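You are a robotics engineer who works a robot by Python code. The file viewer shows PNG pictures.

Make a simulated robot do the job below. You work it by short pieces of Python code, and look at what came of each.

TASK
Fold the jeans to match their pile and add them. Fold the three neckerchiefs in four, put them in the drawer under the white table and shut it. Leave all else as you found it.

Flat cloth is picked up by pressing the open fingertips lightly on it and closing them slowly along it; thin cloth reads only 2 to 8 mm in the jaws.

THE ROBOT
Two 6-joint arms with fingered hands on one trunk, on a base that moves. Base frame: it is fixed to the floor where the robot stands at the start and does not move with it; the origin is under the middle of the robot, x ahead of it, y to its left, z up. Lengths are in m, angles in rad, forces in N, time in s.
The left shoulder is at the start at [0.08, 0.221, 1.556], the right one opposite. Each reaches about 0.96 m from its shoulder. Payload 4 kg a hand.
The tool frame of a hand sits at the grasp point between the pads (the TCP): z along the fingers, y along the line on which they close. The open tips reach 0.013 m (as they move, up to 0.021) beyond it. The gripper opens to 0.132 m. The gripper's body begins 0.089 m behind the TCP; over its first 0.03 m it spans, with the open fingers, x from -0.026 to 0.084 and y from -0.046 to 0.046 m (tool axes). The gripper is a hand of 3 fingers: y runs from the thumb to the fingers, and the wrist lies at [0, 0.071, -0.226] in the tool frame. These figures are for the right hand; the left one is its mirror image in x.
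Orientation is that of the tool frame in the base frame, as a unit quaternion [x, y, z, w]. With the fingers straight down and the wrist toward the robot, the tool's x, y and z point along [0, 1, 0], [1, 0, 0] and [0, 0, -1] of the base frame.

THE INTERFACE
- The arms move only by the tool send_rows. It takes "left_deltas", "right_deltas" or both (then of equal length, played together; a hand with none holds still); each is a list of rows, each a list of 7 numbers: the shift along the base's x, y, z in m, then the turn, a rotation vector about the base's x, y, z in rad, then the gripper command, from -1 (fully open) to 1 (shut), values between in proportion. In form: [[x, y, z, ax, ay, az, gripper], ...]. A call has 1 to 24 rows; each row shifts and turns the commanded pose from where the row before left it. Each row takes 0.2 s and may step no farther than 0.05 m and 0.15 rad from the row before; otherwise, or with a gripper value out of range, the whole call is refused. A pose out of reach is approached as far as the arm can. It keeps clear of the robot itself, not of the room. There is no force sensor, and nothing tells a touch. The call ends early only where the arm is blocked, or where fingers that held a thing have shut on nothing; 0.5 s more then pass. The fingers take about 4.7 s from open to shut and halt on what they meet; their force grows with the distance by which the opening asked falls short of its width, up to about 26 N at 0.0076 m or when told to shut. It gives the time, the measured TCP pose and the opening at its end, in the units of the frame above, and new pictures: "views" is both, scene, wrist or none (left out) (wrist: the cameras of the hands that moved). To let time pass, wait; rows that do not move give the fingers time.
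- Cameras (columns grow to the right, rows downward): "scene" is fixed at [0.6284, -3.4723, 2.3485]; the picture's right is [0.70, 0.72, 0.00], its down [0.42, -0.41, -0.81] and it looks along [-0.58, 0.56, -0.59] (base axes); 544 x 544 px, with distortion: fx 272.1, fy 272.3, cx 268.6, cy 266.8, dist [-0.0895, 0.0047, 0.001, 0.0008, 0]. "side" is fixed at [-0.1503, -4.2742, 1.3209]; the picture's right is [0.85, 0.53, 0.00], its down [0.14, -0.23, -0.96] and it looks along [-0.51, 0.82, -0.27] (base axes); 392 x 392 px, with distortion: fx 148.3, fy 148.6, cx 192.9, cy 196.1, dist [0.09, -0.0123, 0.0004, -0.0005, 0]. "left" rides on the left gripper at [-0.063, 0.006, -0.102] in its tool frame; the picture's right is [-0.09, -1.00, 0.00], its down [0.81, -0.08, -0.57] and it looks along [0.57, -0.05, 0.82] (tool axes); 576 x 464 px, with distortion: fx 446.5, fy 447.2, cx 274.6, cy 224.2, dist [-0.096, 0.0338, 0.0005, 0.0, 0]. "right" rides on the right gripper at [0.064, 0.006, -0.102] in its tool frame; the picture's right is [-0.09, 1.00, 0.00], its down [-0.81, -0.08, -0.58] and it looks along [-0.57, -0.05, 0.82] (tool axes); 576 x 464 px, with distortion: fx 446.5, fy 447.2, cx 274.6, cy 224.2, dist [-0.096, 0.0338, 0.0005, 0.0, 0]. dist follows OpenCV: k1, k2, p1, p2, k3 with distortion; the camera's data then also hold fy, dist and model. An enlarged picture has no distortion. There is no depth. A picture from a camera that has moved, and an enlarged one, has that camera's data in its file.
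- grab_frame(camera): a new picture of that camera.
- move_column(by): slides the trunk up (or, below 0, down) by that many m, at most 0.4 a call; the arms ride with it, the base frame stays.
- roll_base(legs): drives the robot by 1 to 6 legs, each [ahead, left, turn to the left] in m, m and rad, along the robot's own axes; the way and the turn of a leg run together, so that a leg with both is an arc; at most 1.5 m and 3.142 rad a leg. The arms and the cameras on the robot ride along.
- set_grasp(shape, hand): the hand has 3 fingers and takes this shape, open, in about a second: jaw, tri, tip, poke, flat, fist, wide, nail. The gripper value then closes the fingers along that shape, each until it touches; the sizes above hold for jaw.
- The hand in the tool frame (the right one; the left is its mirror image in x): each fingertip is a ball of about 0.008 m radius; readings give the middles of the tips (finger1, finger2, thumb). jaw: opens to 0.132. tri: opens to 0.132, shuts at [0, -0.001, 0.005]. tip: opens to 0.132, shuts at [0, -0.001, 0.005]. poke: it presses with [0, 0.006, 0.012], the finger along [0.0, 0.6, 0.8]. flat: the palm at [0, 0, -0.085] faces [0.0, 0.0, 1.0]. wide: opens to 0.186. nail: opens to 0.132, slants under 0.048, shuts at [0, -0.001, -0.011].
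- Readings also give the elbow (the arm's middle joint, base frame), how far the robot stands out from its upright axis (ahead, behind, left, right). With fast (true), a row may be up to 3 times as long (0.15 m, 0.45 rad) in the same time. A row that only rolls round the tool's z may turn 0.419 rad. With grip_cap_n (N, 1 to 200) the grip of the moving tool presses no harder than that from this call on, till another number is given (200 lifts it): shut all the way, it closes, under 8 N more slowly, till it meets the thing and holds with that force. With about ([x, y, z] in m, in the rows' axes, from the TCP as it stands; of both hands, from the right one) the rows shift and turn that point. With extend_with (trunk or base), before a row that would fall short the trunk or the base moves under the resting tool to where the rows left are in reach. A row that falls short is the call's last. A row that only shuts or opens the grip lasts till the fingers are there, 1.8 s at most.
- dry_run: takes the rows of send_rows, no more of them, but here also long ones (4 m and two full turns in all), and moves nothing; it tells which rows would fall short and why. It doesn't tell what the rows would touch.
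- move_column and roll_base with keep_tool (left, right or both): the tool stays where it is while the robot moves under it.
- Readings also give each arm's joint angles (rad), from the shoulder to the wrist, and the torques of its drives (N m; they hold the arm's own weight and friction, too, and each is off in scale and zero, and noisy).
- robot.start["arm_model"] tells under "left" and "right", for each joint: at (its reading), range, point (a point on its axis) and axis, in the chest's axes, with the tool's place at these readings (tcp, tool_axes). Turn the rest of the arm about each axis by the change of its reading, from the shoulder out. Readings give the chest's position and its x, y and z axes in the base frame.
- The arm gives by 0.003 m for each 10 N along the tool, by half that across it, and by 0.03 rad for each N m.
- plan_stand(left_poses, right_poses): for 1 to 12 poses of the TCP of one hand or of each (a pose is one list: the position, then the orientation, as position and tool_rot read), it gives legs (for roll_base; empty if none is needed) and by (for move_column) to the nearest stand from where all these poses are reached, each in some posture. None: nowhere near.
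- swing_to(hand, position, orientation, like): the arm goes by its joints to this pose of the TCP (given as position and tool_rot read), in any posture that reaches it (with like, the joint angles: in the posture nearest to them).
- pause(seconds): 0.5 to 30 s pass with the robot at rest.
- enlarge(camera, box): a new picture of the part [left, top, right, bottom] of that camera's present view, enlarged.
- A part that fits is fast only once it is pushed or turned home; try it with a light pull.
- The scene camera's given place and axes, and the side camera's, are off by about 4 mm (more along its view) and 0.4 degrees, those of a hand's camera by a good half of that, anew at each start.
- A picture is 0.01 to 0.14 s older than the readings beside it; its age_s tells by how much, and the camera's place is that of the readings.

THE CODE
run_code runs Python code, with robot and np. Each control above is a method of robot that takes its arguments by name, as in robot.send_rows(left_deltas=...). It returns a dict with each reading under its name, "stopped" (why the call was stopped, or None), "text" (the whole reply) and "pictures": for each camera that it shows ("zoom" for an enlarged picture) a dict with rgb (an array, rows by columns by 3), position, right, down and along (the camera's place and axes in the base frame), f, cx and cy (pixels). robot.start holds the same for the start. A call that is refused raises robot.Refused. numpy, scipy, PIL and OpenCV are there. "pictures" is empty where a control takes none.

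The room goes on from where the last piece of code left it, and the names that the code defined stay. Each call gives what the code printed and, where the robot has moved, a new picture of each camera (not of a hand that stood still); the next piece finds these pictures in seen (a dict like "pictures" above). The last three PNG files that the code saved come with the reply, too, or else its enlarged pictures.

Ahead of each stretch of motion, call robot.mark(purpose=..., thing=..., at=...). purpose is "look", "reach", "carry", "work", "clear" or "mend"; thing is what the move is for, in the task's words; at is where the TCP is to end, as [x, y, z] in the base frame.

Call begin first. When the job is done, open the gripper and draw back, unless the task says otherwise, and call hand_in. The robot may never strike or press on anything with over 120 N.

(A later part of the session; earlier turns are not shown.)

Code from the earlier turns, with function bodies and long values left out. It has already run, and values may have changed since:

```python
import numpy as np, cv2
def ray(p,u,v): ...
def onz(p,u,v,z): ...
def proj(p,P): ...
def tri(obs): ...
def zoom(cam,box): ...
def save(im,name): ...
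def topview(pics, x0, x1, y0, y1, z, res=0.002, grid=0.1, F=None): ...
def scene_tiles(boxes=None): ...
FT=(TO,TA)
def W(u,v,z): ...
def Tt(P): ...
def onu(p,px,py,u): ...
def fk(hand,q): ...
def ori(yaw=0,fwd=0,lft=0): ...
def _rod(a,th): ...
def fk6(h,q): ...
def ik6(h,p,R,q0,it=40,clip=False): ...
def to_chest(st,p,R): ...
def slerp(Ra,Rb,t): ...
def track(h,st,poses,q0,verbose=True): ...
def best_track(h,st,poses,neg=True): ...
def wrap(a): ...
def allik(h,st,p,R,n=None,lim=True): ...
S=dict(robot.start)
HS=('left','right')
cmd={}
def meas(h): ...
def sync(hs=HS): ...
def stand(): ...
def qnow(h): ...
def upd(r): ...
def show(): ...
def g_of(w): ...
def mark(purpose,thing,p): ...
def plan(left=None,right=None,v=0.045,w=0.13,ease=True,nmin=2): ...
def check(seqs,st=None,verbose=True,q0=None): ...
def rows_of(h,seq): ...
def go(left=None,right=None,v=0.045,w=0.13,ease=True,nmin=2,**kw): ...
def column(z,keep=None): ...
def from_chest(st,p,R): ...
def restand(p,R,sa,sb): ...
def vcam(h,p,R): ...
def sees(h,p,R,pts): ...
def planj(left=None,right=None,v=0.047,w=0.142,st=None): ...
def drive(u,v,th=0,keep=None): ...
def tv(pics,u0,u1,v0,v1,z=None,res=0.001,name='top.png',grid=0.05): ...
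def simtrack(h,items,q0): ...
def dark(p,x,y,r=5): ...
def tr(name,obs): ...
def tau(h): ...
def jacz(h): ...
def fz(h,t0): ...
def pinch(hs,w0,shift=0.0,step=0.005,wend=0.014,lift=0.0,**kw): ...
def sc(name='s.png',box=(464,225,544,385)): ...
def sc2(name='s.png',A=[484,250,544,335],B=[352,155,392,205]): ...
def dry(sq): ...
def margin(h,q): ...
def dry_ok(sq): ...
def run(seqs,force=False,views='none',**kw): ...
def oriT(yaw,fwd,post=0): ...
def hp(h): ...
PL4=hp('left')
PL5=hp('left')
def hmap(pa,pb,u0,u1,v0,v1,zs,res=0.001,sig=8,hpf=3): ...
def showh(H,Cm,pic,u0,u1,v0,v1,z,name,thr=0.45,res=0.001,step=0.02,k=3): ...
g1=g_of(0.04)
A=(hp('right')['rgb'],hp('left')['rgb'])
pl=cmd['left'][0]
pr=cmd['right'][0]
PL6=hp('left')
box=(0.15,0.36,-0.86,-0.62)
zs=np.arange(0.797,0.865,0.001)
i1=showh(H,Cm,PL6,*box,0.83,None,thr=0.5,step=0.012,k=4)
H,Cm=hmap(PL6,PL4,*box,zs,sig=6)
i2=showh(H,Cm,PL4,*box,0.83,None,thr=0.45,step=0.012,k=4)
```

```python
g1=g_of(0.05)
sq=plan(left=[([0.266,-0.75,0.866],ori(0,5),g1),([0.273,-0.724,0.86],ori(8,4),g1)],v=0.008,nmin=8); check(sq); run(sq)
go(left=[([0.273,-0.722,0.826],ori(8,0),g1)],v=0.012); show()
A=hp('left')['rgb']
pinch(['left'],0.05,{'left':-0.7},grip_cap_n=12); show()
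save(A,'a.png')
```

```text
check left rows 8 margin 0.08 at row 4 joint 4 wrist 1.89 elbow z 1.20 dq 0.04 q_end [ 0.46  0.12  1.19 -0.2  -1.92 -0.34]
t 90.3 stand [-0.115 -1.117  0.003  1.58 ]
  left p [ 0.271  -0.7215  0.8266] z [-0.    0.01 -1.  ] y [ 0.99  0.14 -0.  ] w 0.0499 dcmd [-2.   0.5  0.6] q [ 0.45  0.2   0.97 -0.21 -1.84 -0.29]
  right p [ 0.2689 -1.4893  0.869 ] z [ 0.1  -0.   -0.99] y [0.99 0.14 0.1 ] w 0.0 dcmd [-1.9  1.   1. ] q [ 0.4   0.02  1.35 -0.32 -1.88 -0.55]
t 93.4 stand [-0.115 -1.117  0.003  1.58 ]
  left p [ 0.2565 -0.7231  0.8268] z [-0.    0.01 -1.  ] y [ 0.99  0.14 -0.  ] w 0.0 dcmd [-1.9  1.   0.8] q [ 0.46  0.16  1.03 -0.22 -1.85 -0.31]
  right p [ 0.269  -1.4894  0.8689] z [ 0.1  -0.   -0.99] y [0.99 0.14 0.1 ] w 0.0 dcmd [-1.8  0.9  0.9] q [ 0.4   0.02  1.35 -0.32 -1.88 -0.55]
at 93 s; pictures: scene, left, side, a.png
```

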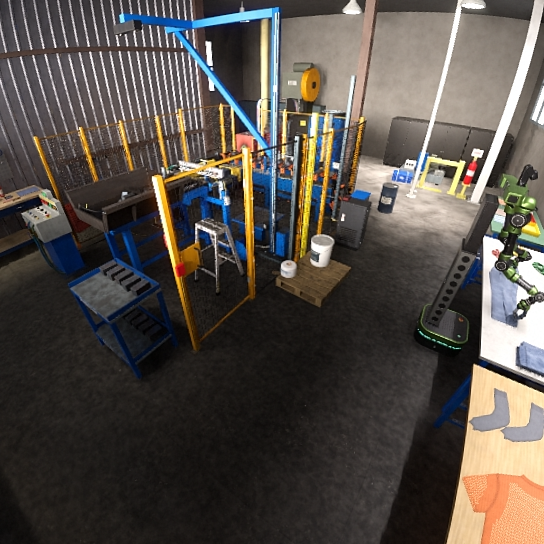

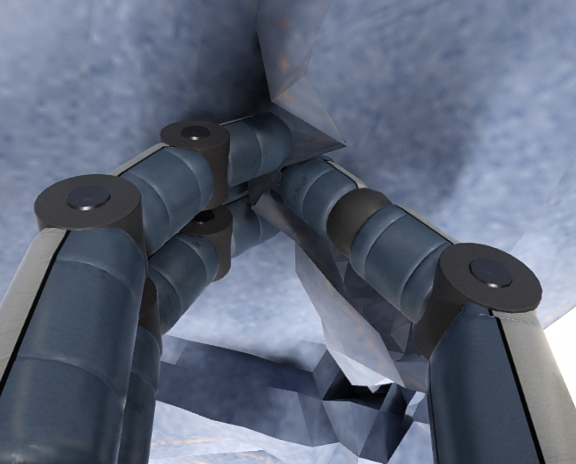

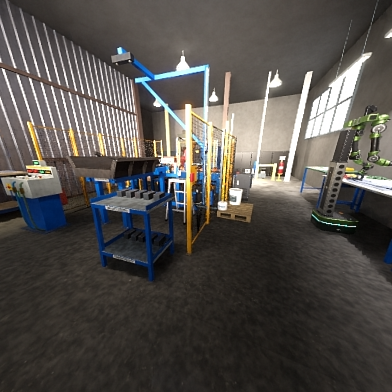

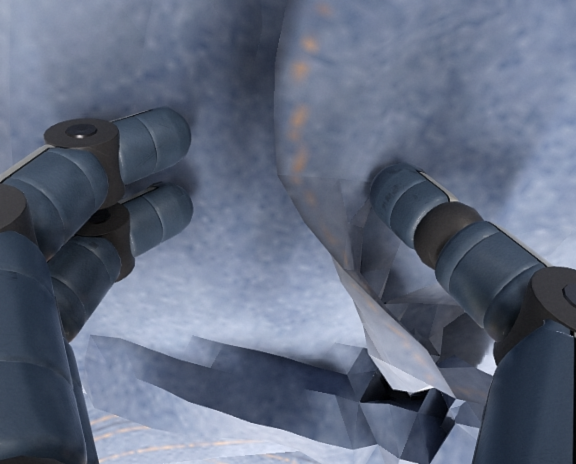

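```python
sq=plan([([0.24,-0.722,0.86],ori(0,8)),([0.20,-0.718,0.882],ori(-8,14))],[([0.25,-1.505,0.878],ori(8,10)),([0.21,-1.522,0.885],ori(8,14))],v=0.015); check(sq); run(sq); show()
_=sc2('b.png')
```

```text
check left rows 7 margin 0.15 at row 1 joint 4 wrist 1.75 elbow z 1.20 dq 0.14 q_end [ 0.6  -0.19  1.61 -0.33 -1.75 -0.73]
check right rows 7 margin 0.14 at row 0 joint 4 wrist 1.76 elbow z 1.20 dq 0.05 q_end [ 0.6  -0.17  1.6  -0.33 -1.76 -0.73]
t 95.4 stand [-0.115 -1.117  0.003  1.58 ]
  left p [ 0.1977 -0.7178  0.8828] z [ 0.24  0.   -0.97] y [ 0.96 -0.14  0.24] w 0.0 dcmd [-2.3  0.2  0.8] q [ 0.6  -0.2   1.63 -0.33 -1.74 -0.73]
  right p [ 0.2077 -1.5198  0.8857] z [ 0.24 -0.   -0.97] y [0.96 0.14 0.23] w 0.0 dcmd [-2.3  2.2  0.7] q [ 0.6  -0.18  1.61 -0.33 -1.76 -0.74]
at 96 s; pictures: scene, right, left, side, b.png
```

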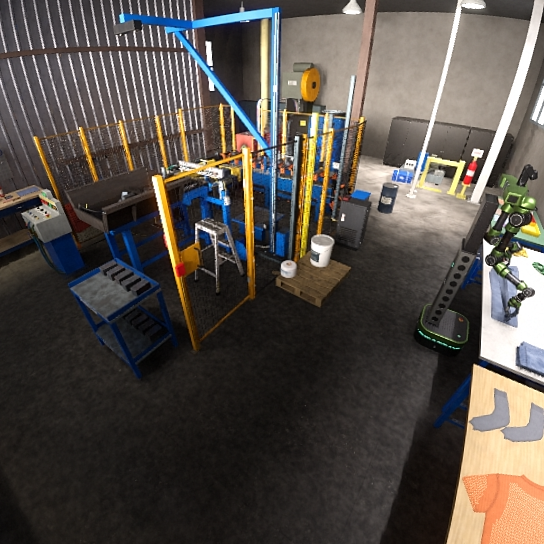

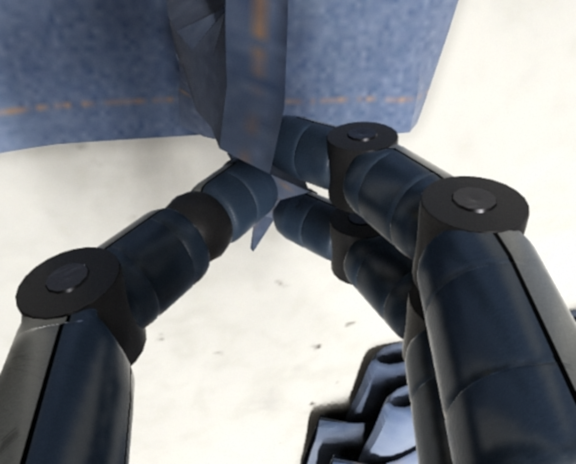

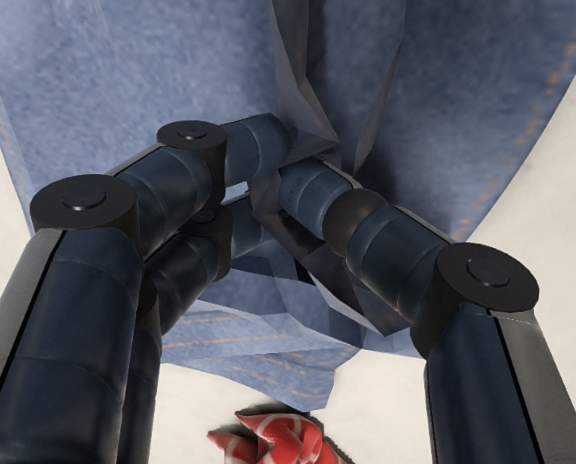

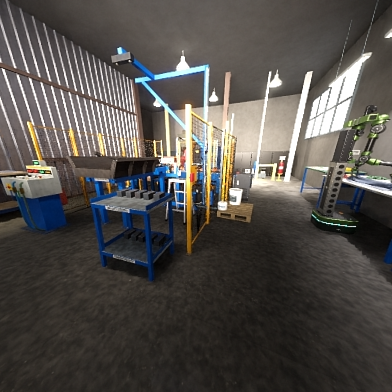

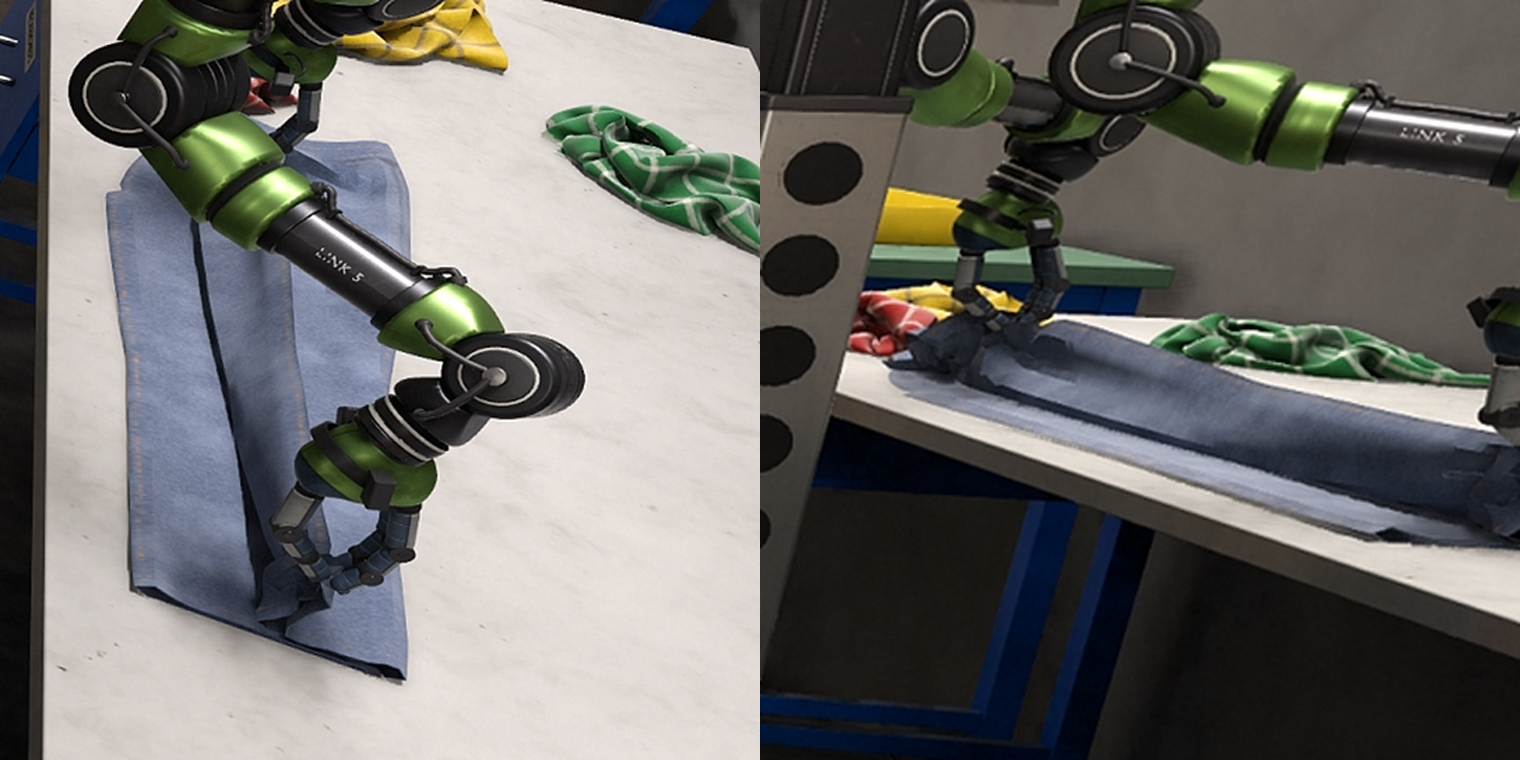

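```python
st=stand(); drive(st[0]-0.06,st[1],st[2])
sq=plan([([0.115,-0.718,0.855],ori(-8,20)),([0.098,-0.718,0.832],ori(-8,25))],[([0.125,-1.522,0.855],ori(6,20)),([0.112,-1.522,0.832],ori(5,25))],v=0.012); check(sq); run(sq); show()
_=sc2('b.png')
```

```text
check left rows 7 margin 0.12 at row 6 joint 1 wrist 1.36 elbow z 1.21 dq 0.07 q_end [ 0.82 -0.31  1.56 -0.26 -1.36 -0.87]
check right rows 7 margin 0.16 at row 6 joint 1 wrist 1.40 elbow z 1.20 dq 0.06 q_end [ 0.8  -0.27  1.53 -0.23 -1.4  -0.82]
t 100.5 stand [-1.740e-01 -1.117e+00 -1.000e-03  1.580e+00]
  left p [ 0.0966 -0.7186  0.8321] z [ 0.42 -0.01 -0.91] y [ 0.9  -0.14  0.42] w 0.0 dcmd [-1.4 -0.6  0.1] q [ 0.82 -0.32  1.57 -0.25 -1.36 -0.88]
  right p [ 0.1109 -1.5218  0.8329] z [ 0.42 -0.   -0.91] y [0.9  0.09 0.42] w 0.0 dcmd [-1.1  0.2  0.9] q [ 0.82 -0.28  1.54 -0.23 -1.4  -0.83]
at 101 s; pictures: scene, right, left, side, b.png
```

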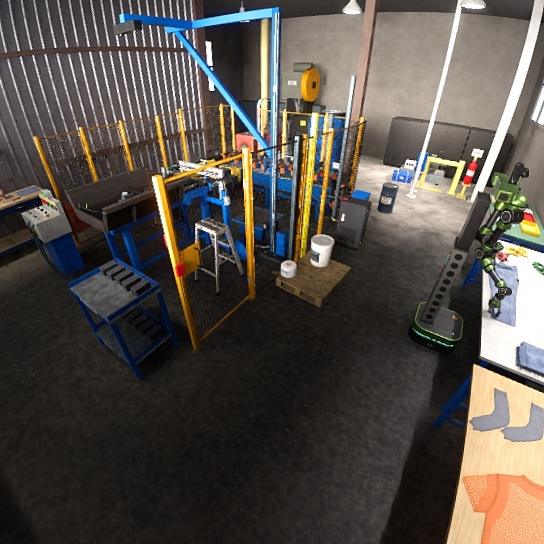

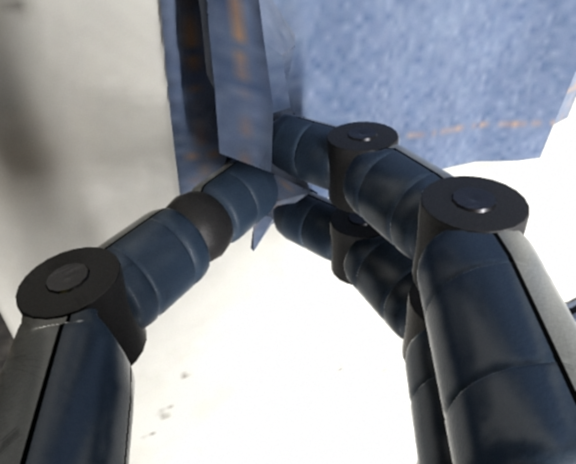

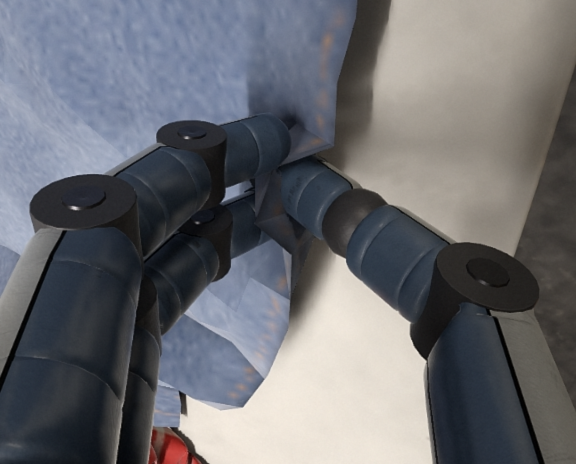

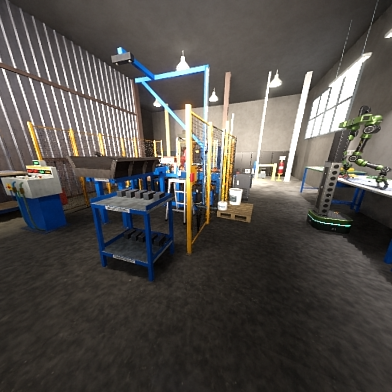

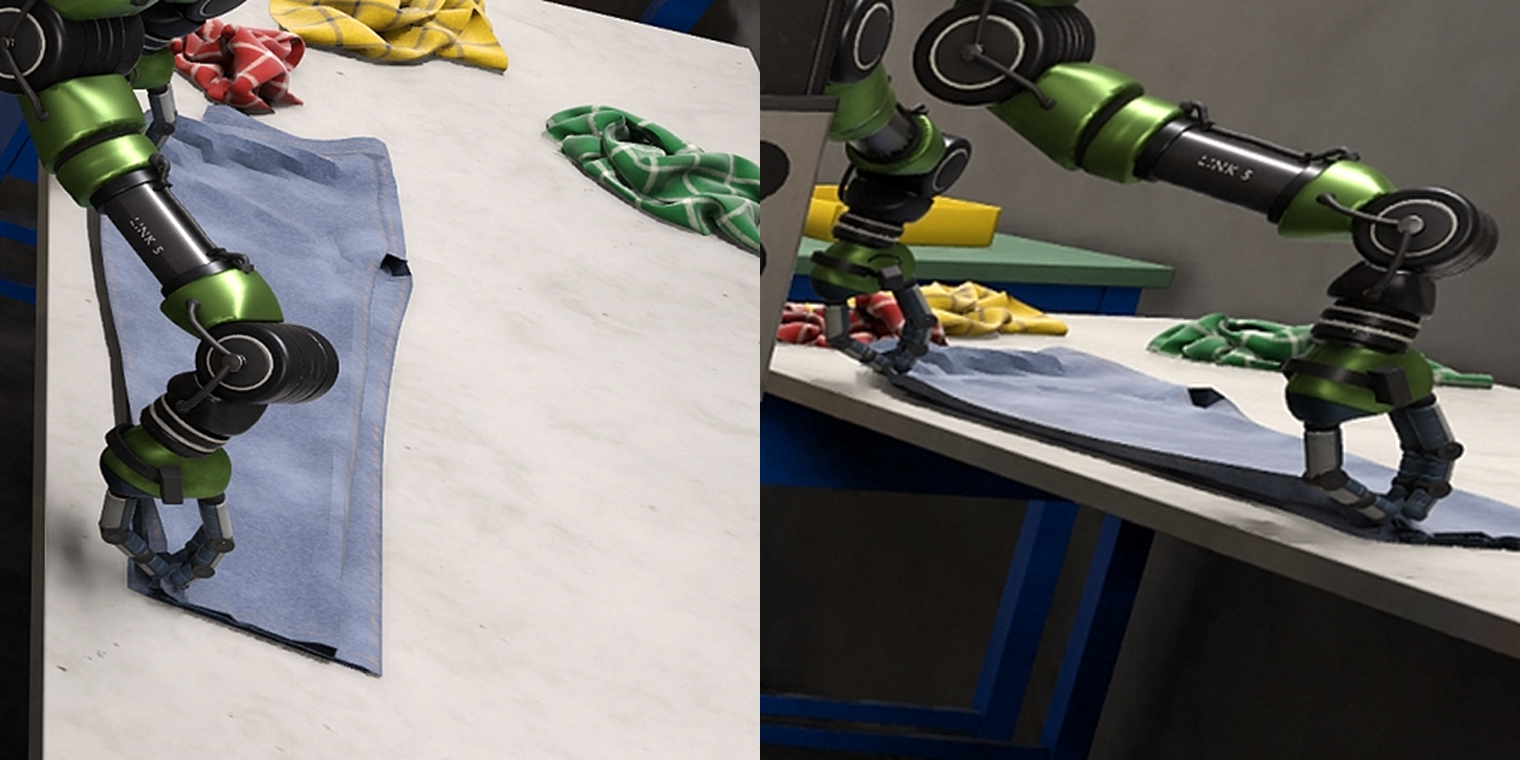

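```python
mark('clear','jeans',[0.12,-1.52,0.95])
g1=g_of(0.035)
go([([0.095,-0.718,0.834],ori(-8,25),g1)],[([0.105,-1.522,0.833],ori(5,25),g1)],nmin=7)
sq=plan([([0.075,-0.718,0.85],ori(-8,22),g1),([0.08,-0.718,0.90],ori(-20,20),g1)],[([0.075,-1.522,0.842],ori(5,22),g1),([0.08,-1.522,0.90],ori(20,20),g1)],v=0.02); check(sq); run(sq); show()
_=sc2('b.png')
```

```text
check left rows 6 margin 0.03 at row 5 joint 1 wrist 1.38 elbow z 1.21 dq 0.06 q_end [ 0.78 -0.4   1.83 -0.38 -1.5  -1.04]
check right rows 6 margin 0.04 at row 5 joint 1 wrist 1.40 elbow z 1.21 dq 0.08 q_end [ 0.79 -0.39  1.82 -0.38 -1.5  -1.06]
t 105.1 stand [-1.740e-01 -1.117e+00 -1.000e-03  1.580e+00]
  left p [ 0.0779 -0.7183  0.9005] z [ 0.34 -0.   -0.94] y [ 0.88 -0.34  0.32] w 0.0359 dcmd [-2.1 -0.3  0.5] q [ 0.78 -0.41  1.84 -0.38 -1.5  -1.04]
  right p [ 0.0782 -1.5219  0.9009] z [ 0.34 -0.   -0.94] y [0.88 0.34 0.32] w 0.0365 dcmd [-1.8  0.1  0.9] q [ 0.81 -0.4   1.83 -0.38 -1.5  -1.08]
at 105 s; pictures: scene, right, left, side, b.png
```

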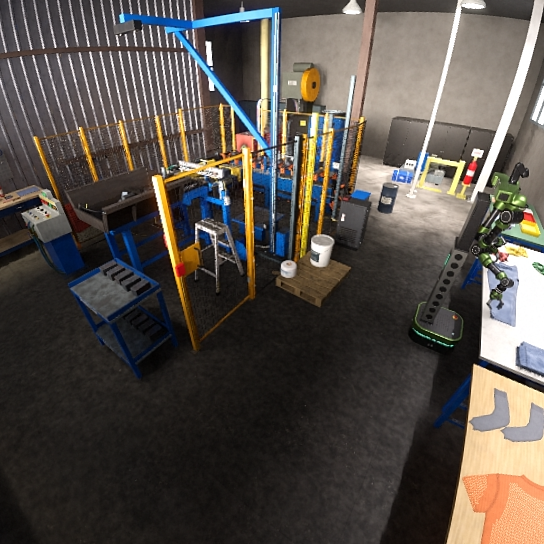

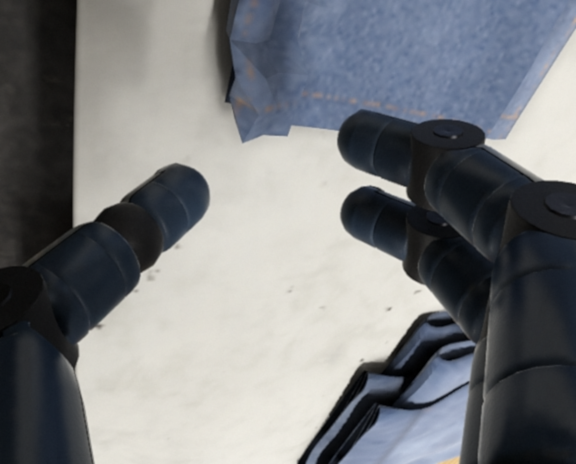

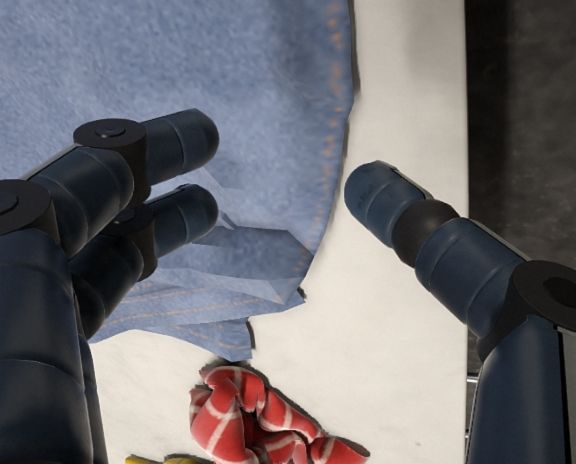

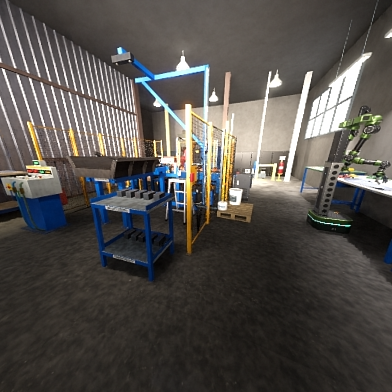

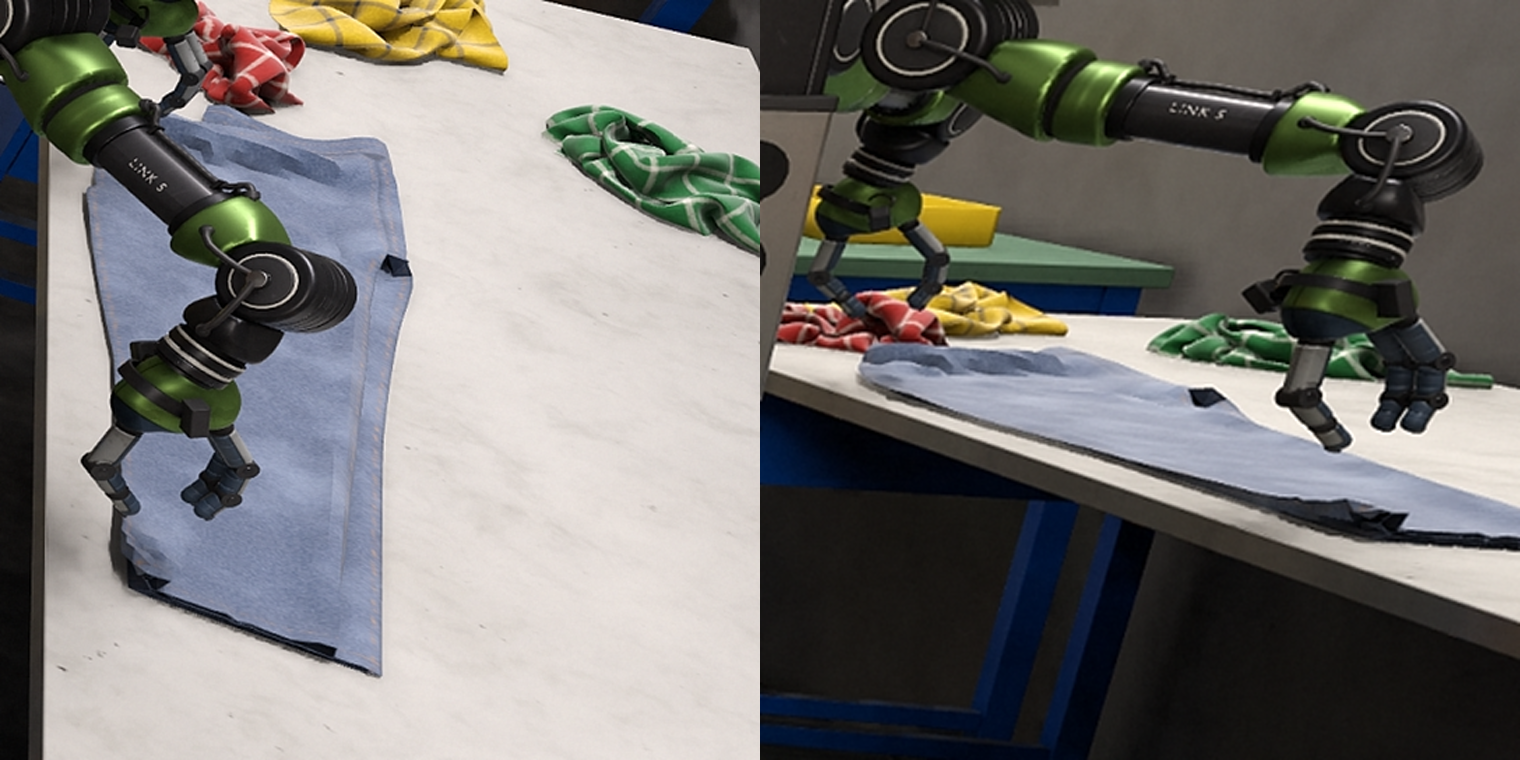

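```python
for su,sv,cz in ((-0.24,-1.02,1.52),(-0.24,-1.02,1.58),(-0.2,-1.04,1.58)):
    st=(su,sv,0,cz); print(st)
    poses=[([0.185,-1.48,0.93],ori(90)),([0.185,-1.48,0.82],ori(90)),([0.185,-1.35,0.95],ori(90)),([0.185,-1.2,0.98],ori(90,8)),([0.185,-1.0,0.84],ori(90)),([0.185,-0.9,0.84],ori(90))]
    track('right',st,poses,[x for x in allik('right',st,*poses[0],lim=False) if x[4]<0][0])
    poses=[([0.24,-0.56,0.93],ori(-90)),([0.24,-0.56,0.82],ori(-90)),([0.24,-0.7,0.95],ori(-90)),([0.24,-0.87,0.99],ori(-90,8)),([0.24,-1.12,0.85],ori(-90)),([0.24,-1.22,0.85],ori(-90))]
    track('left',st,poses,[x for x in allik('left',st,*poses[0],lim=False) if x[4]<0][0])
```

```text
(-0.24, -1.02, 0, 1.52)
r [ 0.185 -1.48   0.93 ] q [ 0.46  0.    1.71 -0.63 -1.4  -2.02] mg 0.43 j1 wr 1.40 elb z 1.15 
r [ 0.185 -1.48   0.82 ] q [ 0.46  0.04  1.34 -0.69 -1.13 -1.8 ] mg 0.43 j1 wr 1.13 elb z 1.15 
r [ 0.185 -1.35   0.95 ] q [ 0.11 -0.09  1.87 -0.7  -1.66 -1.79] mg 0.34 j1 wr 1.24 elb z 1.14 
r [ 0.185 -1.2    0.98 ] q [-0.34 -0.12  1.98 -0.74 -1.9  -1.41] mg 0.11 j4 wr 1.71 elb z 1.14 
r [ 0.185 -1.     0.84 ] q [-0.74  0.27  1.11 -0.52 -1.85 -0.86] mg 0.07 j4 wr 1.85 elb z 1.17 
r [ 0.185 -0.9    0.84 ] q [-0.88  0.55  0.66 -0.43 -1.76 -0.66] mg 0.16 j4 wr 1.76 elb z 1.22 
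l [ 0.24 -0.56  0.93] q [ 0.4   0.14  1.55 -0.64 -1.41 -1.96] mg 0.57 j1 wr 1.41 elb z 1.15 
l [ 0.24 -0.56  0.82] q [ 0.4   0.19  1.15 -0.71 -1.14 -1.73] mg 0.57 j1 wr 1.14 elb z 1.16 
l [ 0.24 -0.7   0.95] q [ 0.07  0.05  1.71 -0.7  -1.67 -1.75] mg 0.34 j4 wr 1.25 elb z 1.15 
l [ 0.24 -0.87  0.99] q [-0.37  0.05  1.82 -0.75 -1.93 -1.41] mg 0.08 j4 wr 1.72 elb z 1.15 
l [ 0.24 -1.12  0.85] q [-0.78  0.67  0.48 -0.48 -1.67 -0.71] mg 0.05 j4 wr 1.67 elb z 1.25 
l [ 0.24 -1.22  0.85] q [-0.89  0.79  0.35 -0.39 -1.69 -0.61] mg -1.00 j2 wr 1.64 elb z 1.28 ERR
(-0.24, -1.02, 0, 1.58)
r [ 0.185 -1.48   0.93 ] q [ 0.46  0.01  1.52 -0.65 -1.25 -1.91] mg 0.44 j1 wr 1.25 elb z 1.21 
r [ 0.185 -1.48   0.82 ] q [ 0.46  0.12  1.06 -0.77 -0.98 -1.65] mg 0.46 j1 wr 0.98 elb z 1.21 
r [ 0.185 -1.35   0.95 ] q [ 0.11 -0.09  1.69 -0.69 -1.52 -1.68] mg 0.34 j1 wr 1.09 elb z 1.20 
r [ 0.185 -1.2    0.98 ] q [-0.34 -0.13  1.81 -0.71 -1.77 -1.29] mg 0.24 j4 wr 1.58 elb z 1.20 
r [ 0.185 -1.     0.84 ] q [-0.74  0.37  0.77 -0.5  -1.64 -0.74] mg 0.21 j4 wr 1.64 elb z 1.24 
r [ 0.185 -0.9    0.84 ] q [-0.88  0.75  0.12 -0.42 -1.45 -0.52] mg -1.00 j2 wr 1.41 elb z 1.33 ERR
l [ 0.24 -0.56  0.93] q [ 0.4   0.15  1.35 -0.67 -1.27 -1.84] mg 0.58 j1 wr 1.27 elb z 1.22 
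l [ 0.24 -0.56  0.82] q [ 0.4   0.29  0.82 -0.8  -0.97 -1.55] mg 0.47 j2 wr 0.97 elb z 1.23 
l [ 0.24 -0.7   0.95] q [ 0.07  0.05  1.53 -0.7  -1.54 -1.64] mg 0.47 j4 wr 1.10 elb z 1.21 
l [ 0.24 -0.87  0.99] q [-0.37  0.03  1.67 -0.71 -1.8  -1.29] mg 0.21 j4 wr 1.59 elb z 1.21 
l [ 0.24 -1.12  0.85] q [-0.78  0.62  0.44 -0.46 -1.58 -0.67] mg -1.00 j2 wr 1.46 elb z 1.30 ERR
l [ 0.24 -1.22  0.85] q [-0.89  0.68  0.44 -0.38 -1.67 -0.6 ] mg -1.00 j2 wr 1.61 elb z 1.31 ERR
(-0.2, -1.04, 0, 1.58)
r [ 0.185 -1.48   0.93 ] q [ 0.46 -0.11  1.65 -0.65 -1.26 -1.91] mg 0.32 j1 wr 1.26 elb z 1.20 
r [ 0.185 -1.48   0.82 ] q [ 0.46 -0.01  1.21 -0.76 -1.   -1.67] mg 0.34 j1 wr 1.00 elb z 1.20 
r [ 0.185 -1.35   0.95 ] q [ 0.06 -0.2   1.8  -0.7  -1.55 -1.63] mg 0.23 j1 wr 1.11 elb z 1.21 
r [ 0.185 -1.2    0.98 ] q [-0.45 -0.21  1.89 -0.7  -1.84 -1.2 ] mg 0.17 j4 wr 1.62 elb z 1.21 
r [ 0.185 -1.     0.84 ] q [-0.83  0.31  0.86 -0.45 -1.71 -0.68] mg 0.14 j4 wr 1.71 elb z 1.23 
r [ 0.185 -0.9    0.84 ] q [-0.96  0.61  0.38 -0.37 -1.59 -0.5 ] mg -1.00 j2 wr 1.56 elb z 1.30 ERR
l [ 0.24 -0.56  0.93] q [ 0.48  0.07  1.45 -0.65 -1.23 -1.92] mg 0.50 j1 wr 1.23 elb z 1.21 
l [ 0.24 -0.56  0.82] q [ 0.48  0.19  0.96 -0.78 -0.95 -1.65] mg 0.53 j1 wr 0.95 elb z 1.22 
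l [ 0.24 -0.7   0.95] q [ 0.13 -0.05  1.65 -0.69 -1.51 -1.69] mg 0.38 j1 wr 1.07 elb z 1.20 
l [ 0.24 -0.87  0.99] q [-0.36 -0.09  1.8  -0.72 -1.8  -1.3 ] mg 0.21 j4 wr 1.56 elb z 1.20 
l [ 0.24 -1.12  0.85] q [-0.8   0.69  0.21 -0.46 -1.46 -0.58] mg -0.14 j2 wr 1.46 elb z 1.32 
l [ 0.24 -1.22  0.85] q [-0.92  0.82  0.1  -0.37 -1.49 -0.5 ] mg -1.00 j2 wr 1.44 elb z 1.35 ERR
at 105 s; pictures: none, as the robot has not moved
```

```python
mark('reach','jeans',[0.185,-1.485,0.82])
st=stand(); stN=(-0.21,-0.98,0,1.58)
g1=g_of(0.056)
tR=restand(np.array([0.16,-1.47,0.94]),ori(90),stN,st); tL=restand(np.array([0.15,-0.59,0.97]),ori(-90),stN,st)
sq=planj([(*tL,g1)],[(*tR,g1)]); check(sq); print([x[0].round(2).tolist() for x in sq['right']])
run(sq); drive(*stN[:3]); show()
PL7=hp('left');PR7=hp('right')
save(np.hstack([topview([PL7],0.1,0.45,-0.8,-0.42,0.815,0.0005,0.05,FT),topview([PR7],0.1,0.45,-1.65,-1.3,0.812,0.0005,0.05,FT)]),'a.png')
T1=scene_tiles(); tv(T1,-0.05,0.6,-1.7,-0.3,z=0.812,res=0.0015,name='b.png')
```

```text
check left rows 10 margin 0.04 at row 0 joint 1 wrist 1.42 elbow z 1.21 dq 0.09 q_end [ 0.34 -0.23  1.88 -0.66 -1.42 -1.89]
check right rows 10 margin 0.05 at row 0 joint 1 wrist 1.20 elbow z 1.20 dq 0.11 q_end [ 0.6  -0.08  1.65 -0.61 -1.2  -2.06]
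[[0.09, -1.53, 0.9], [0.1, -1.53, 0.9], [0.11, -1.54, 0.91], [0.13, -1.55, 0.91], [0.14, -1.56, 0.91], [0.15, -1.57, 0.92], [0.16, -1.58, 0.92], [0.18, -1.59, 0.93], [0.19, -1.6, 0.94], [0.2, -1.61, 0.94]]
t 109.8 stand [-0.206 -0.978 -0.     1.58 ]
  left p [ 0.1495 -0.5914  0.9711] z [ 0.  0. -1.] y [ 0. -1. -0.] w 0.0554 dcmd [0. 0. 0.] q [ 0.33 -0.24  1.89 -0.66 -1.42 -1.88]
  right p [ 0.1581 -1.4713  0.9396] z [-0.    0.01 -1.  ] y [0.   1.   0.01] w 0.0559 dcmd [0. 0. 0.] q [ 0.62 -0.09  1.66 -0.6  -1.2  -2.07]
at 110 s; pictures: scene, right, left, side, a.png, b.png
```

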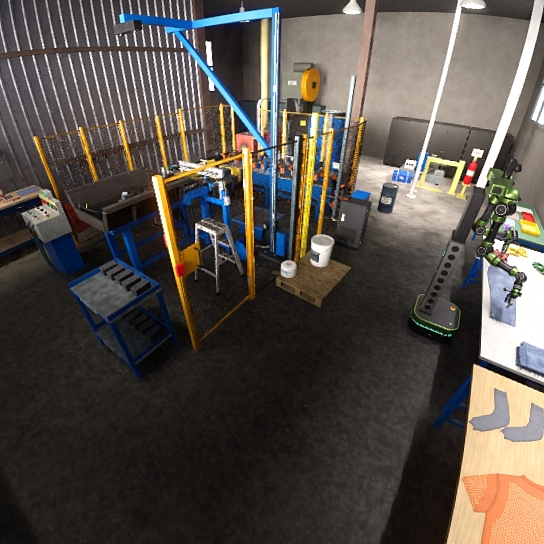

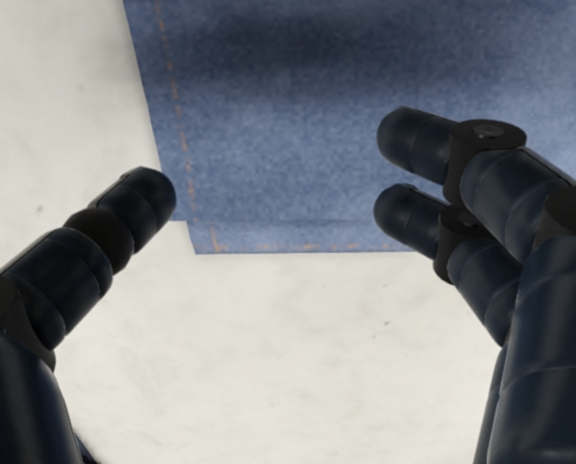

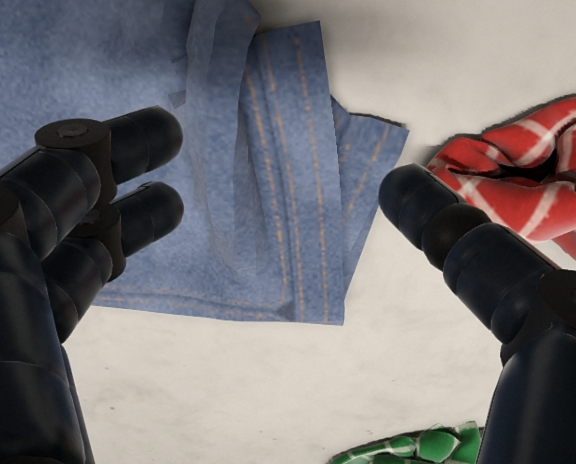

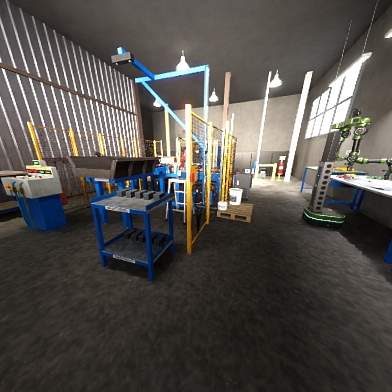

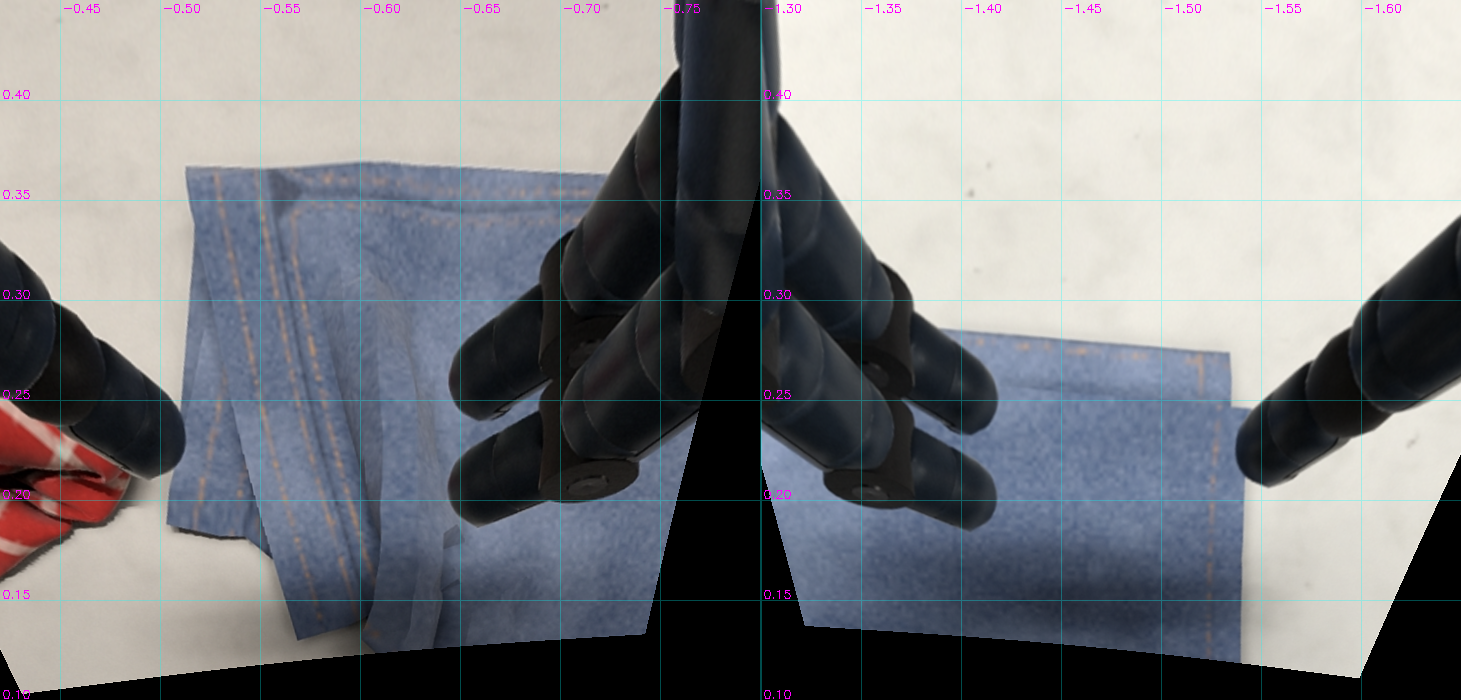

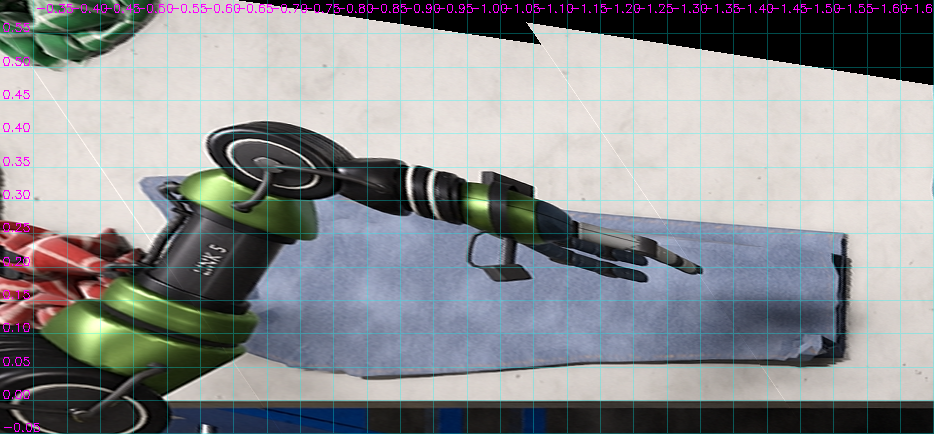

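```python
def press(hs,z0,zmin,step=0.003,fthr=3.0):
    """from a hover at z0 (already reached by descending), go down till the torques show a light press"""
    t0={h:tau(h) for h in hs}; e0={h:meas(h)[0][2]-cmd[h][0][2] for h in hs}; done={h:False for h in hs}
    while not all(done.values()):
        a={}
        for h in hs:
            if not done[h]: a[h]=[(cmd[h][0]-[0,0,step],None)]
        go(**a,nmin=1,ease=False)
        for h in a:
            f=fz(h,t0[h]); dz=(meas(h)[0][2]-cmd[h][0][2]-e0[h])*1000
            print(h,'cmd %.4f meas %.4f give %.1f F %.1f'%(cmd[h][0][2],meas(h)[0][2],dz,f))
            if (f>fthr and dz>0.7) or dz>1.6 or cmd[h][0][2]<=zmin+1e-6: done[h]=True
    return t0
go(right=[([0.18,-1.482,0.87],ori(90)),([0.18,-1.4835,0.826],ori(90))],v=[0.035,0.015]); show()
t0=press(['right'],0.826,0.812,step=0.004)
pinch(['right'],0.056,0.8,grip_cap_n=20); show()
```

```text
t 111.7 stand [-0.206 -0.978 -0.     1.58 ]
  left p [ 0.1489 -0.5904  0.9709] z [ 0. -0. -1.] y [ 0. -1.  0.] w 0.0554 dcmd [-0.6  1.  -0.2] q [ 0.33 -0.24  1.89 -0.66 -1.42 -1.88]
  right p [ 0.1796 -1.4823  0.8267] z [-0. -0. -1.] y [ 0.  1. -0.] w 0.0559 dcmd [-0.4  1.2  0.7] q [ 0.61  0.07  1.14 -0.74 -0.91 -1.8 ]
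right cmd 0.8220 meas 0.8230 give 0.3 F 0.6
right cmd 0.8180 meas 0.8200 give 1.3 F 2.6
right cmd 0.8140 meas 0.8188 give 4.1 F 6.6
t 116.2 stand [-0.206 -0.978 -0.     1.58 ]
  left p [ 0.149  -0.5902  0.9707] z [ 0. -0. -1.] y [ 0. -1.  0.] w 0.0554 dcmd [-0.5  1.2 -0.4] q [ 0.33 -0.24  1.89 -0.66 -1.42 -1.88]
  right p [ 0.18   -1.4641  0.8165] z [-0. -0. -1.] y [ 0.  1. -0.] w 0.013 dcmd [-0.   0.2  2.5] q [ 0.57  0.06  1.12 -0.76 -0.92 -1.73]
at 116 s; pictures: scene, right, side
```

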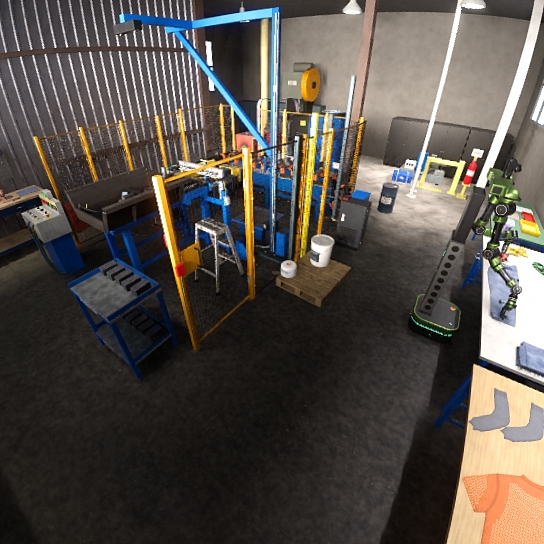

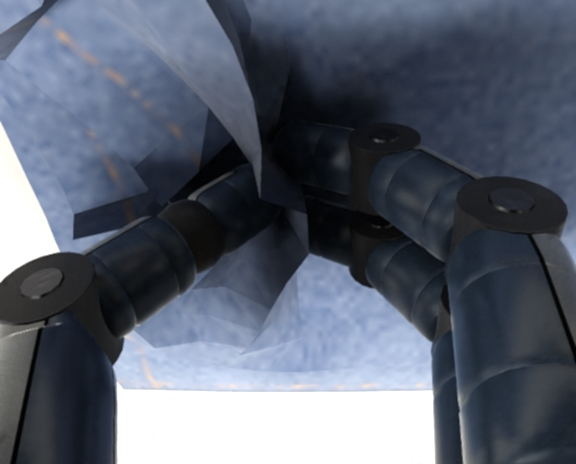

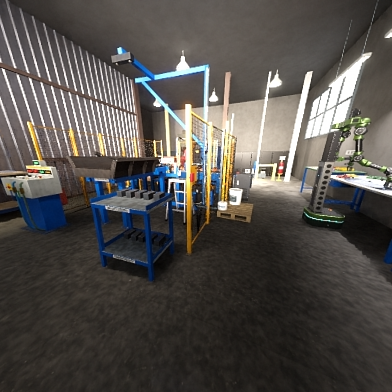

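```python
a=zoom('scene',[486,302,526,334]); save(cv2.resize(a['rgb'],None,fx=2,fy=2,interpolation=cv2.INTER_CUBIC),'a.png')
print(S['right_fingertips'])
save(topview([hp('right')],0.1,0.32,-1.6,-1.38,0.808,0.0003,0.02,FT),'b.png')
```

```text
[[0.0118, 0.0083, 0.0024], [-0.0116, 0.0091, 0.0024], [0.0001, -0.0062, -0.0002]]
at 116 s; pictures: a.png, b.png
```

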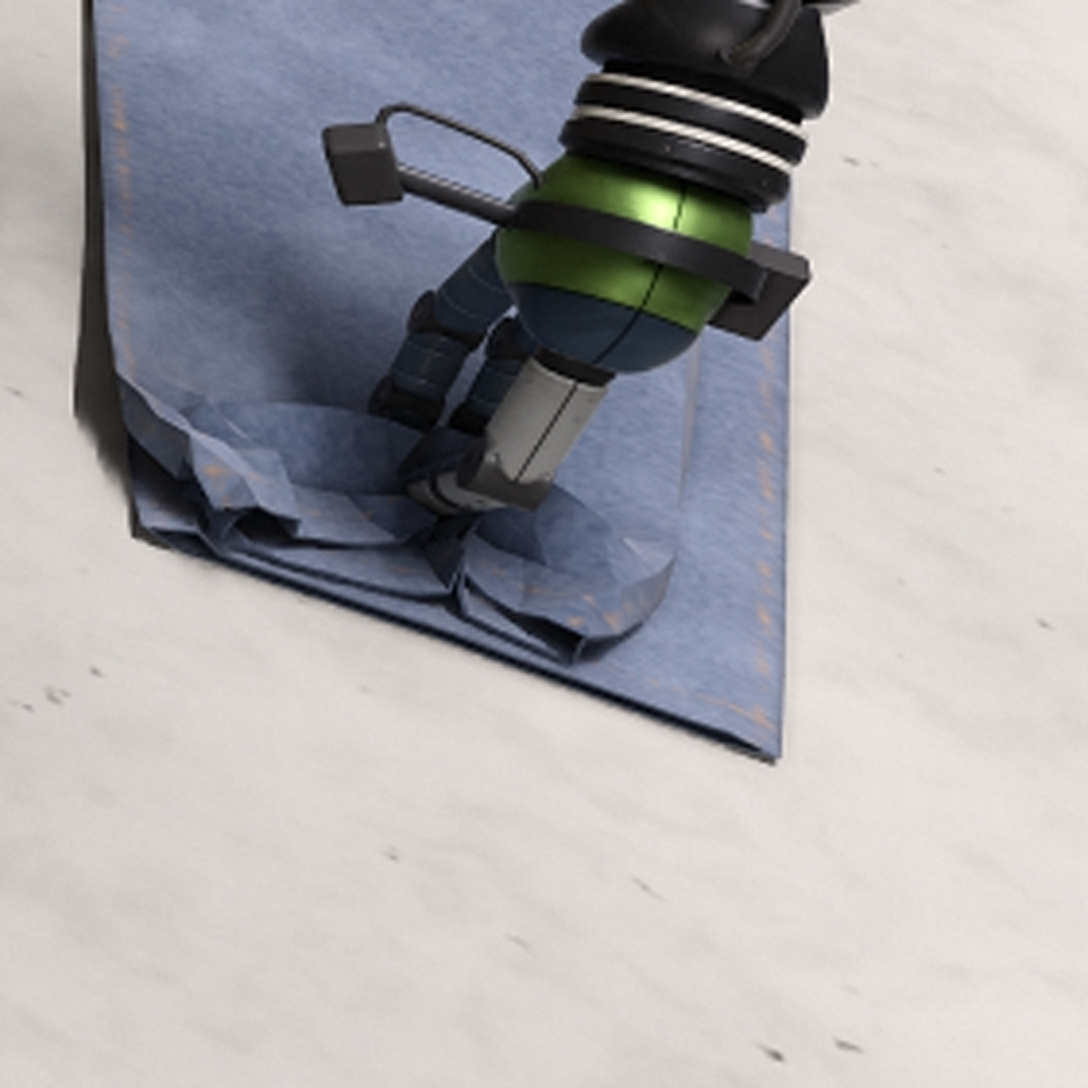

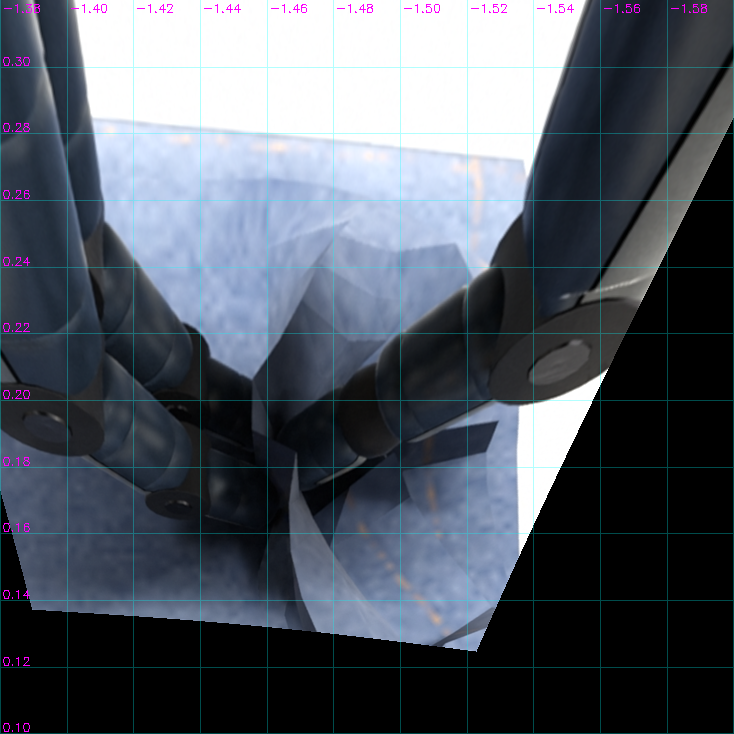

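```python
mark('work','jeans',[0.2,-1.015,0.836])
sq=plan(right=[([0.18,-1.44,0.86],ori(90)),([0.187,-1.33,0.96],ori(90)),([0.193,-1.2,0.975],ori(90,3)),([0.2,-1.08,0.90],ori(90)),([0.2,-1.015,0.838],ori(90))],v=0.03); check(sq); run(sq); show()
_=sc2('b.png')
T1=scene_tiles(); tv(T1,-0.05,0.6,-1.7,-0.3,z=0.812,res=0.0015,name='a.png')
```

```text
check right rows 20 margin 0.19 at row 13 joint 4 wrist 0.95 elbow z 1.20 dq 0.14 q_end [-0.67  0.18  1.03 -0.53 -1.67 -0.84]
t 120.9 stand [-0.206 -0.978 -0.     1.58 ]
  left p [ 0.1487 -0.5896  0.9706] z [ 0. -0. -1.] y [ 0. -1.  0.] w 0.0554 dcmd [-0.8  1.8 -0.5] q [ 0.34 -0.24  1.9  -0.66 -1.42 -1.88]
  right p [ 0.1994 -1.0139  0.8385] z [-0.   -0.01 -1.  ] y [-0.    1.   -0.01] w 0.0082 dcmd [-0.6  1.1  0.5] q [-0.67  0.18  1.03 -0.54 -1.68 -0.84]
at 121 s; pictures: scene, right, side, b.png, a.png
```

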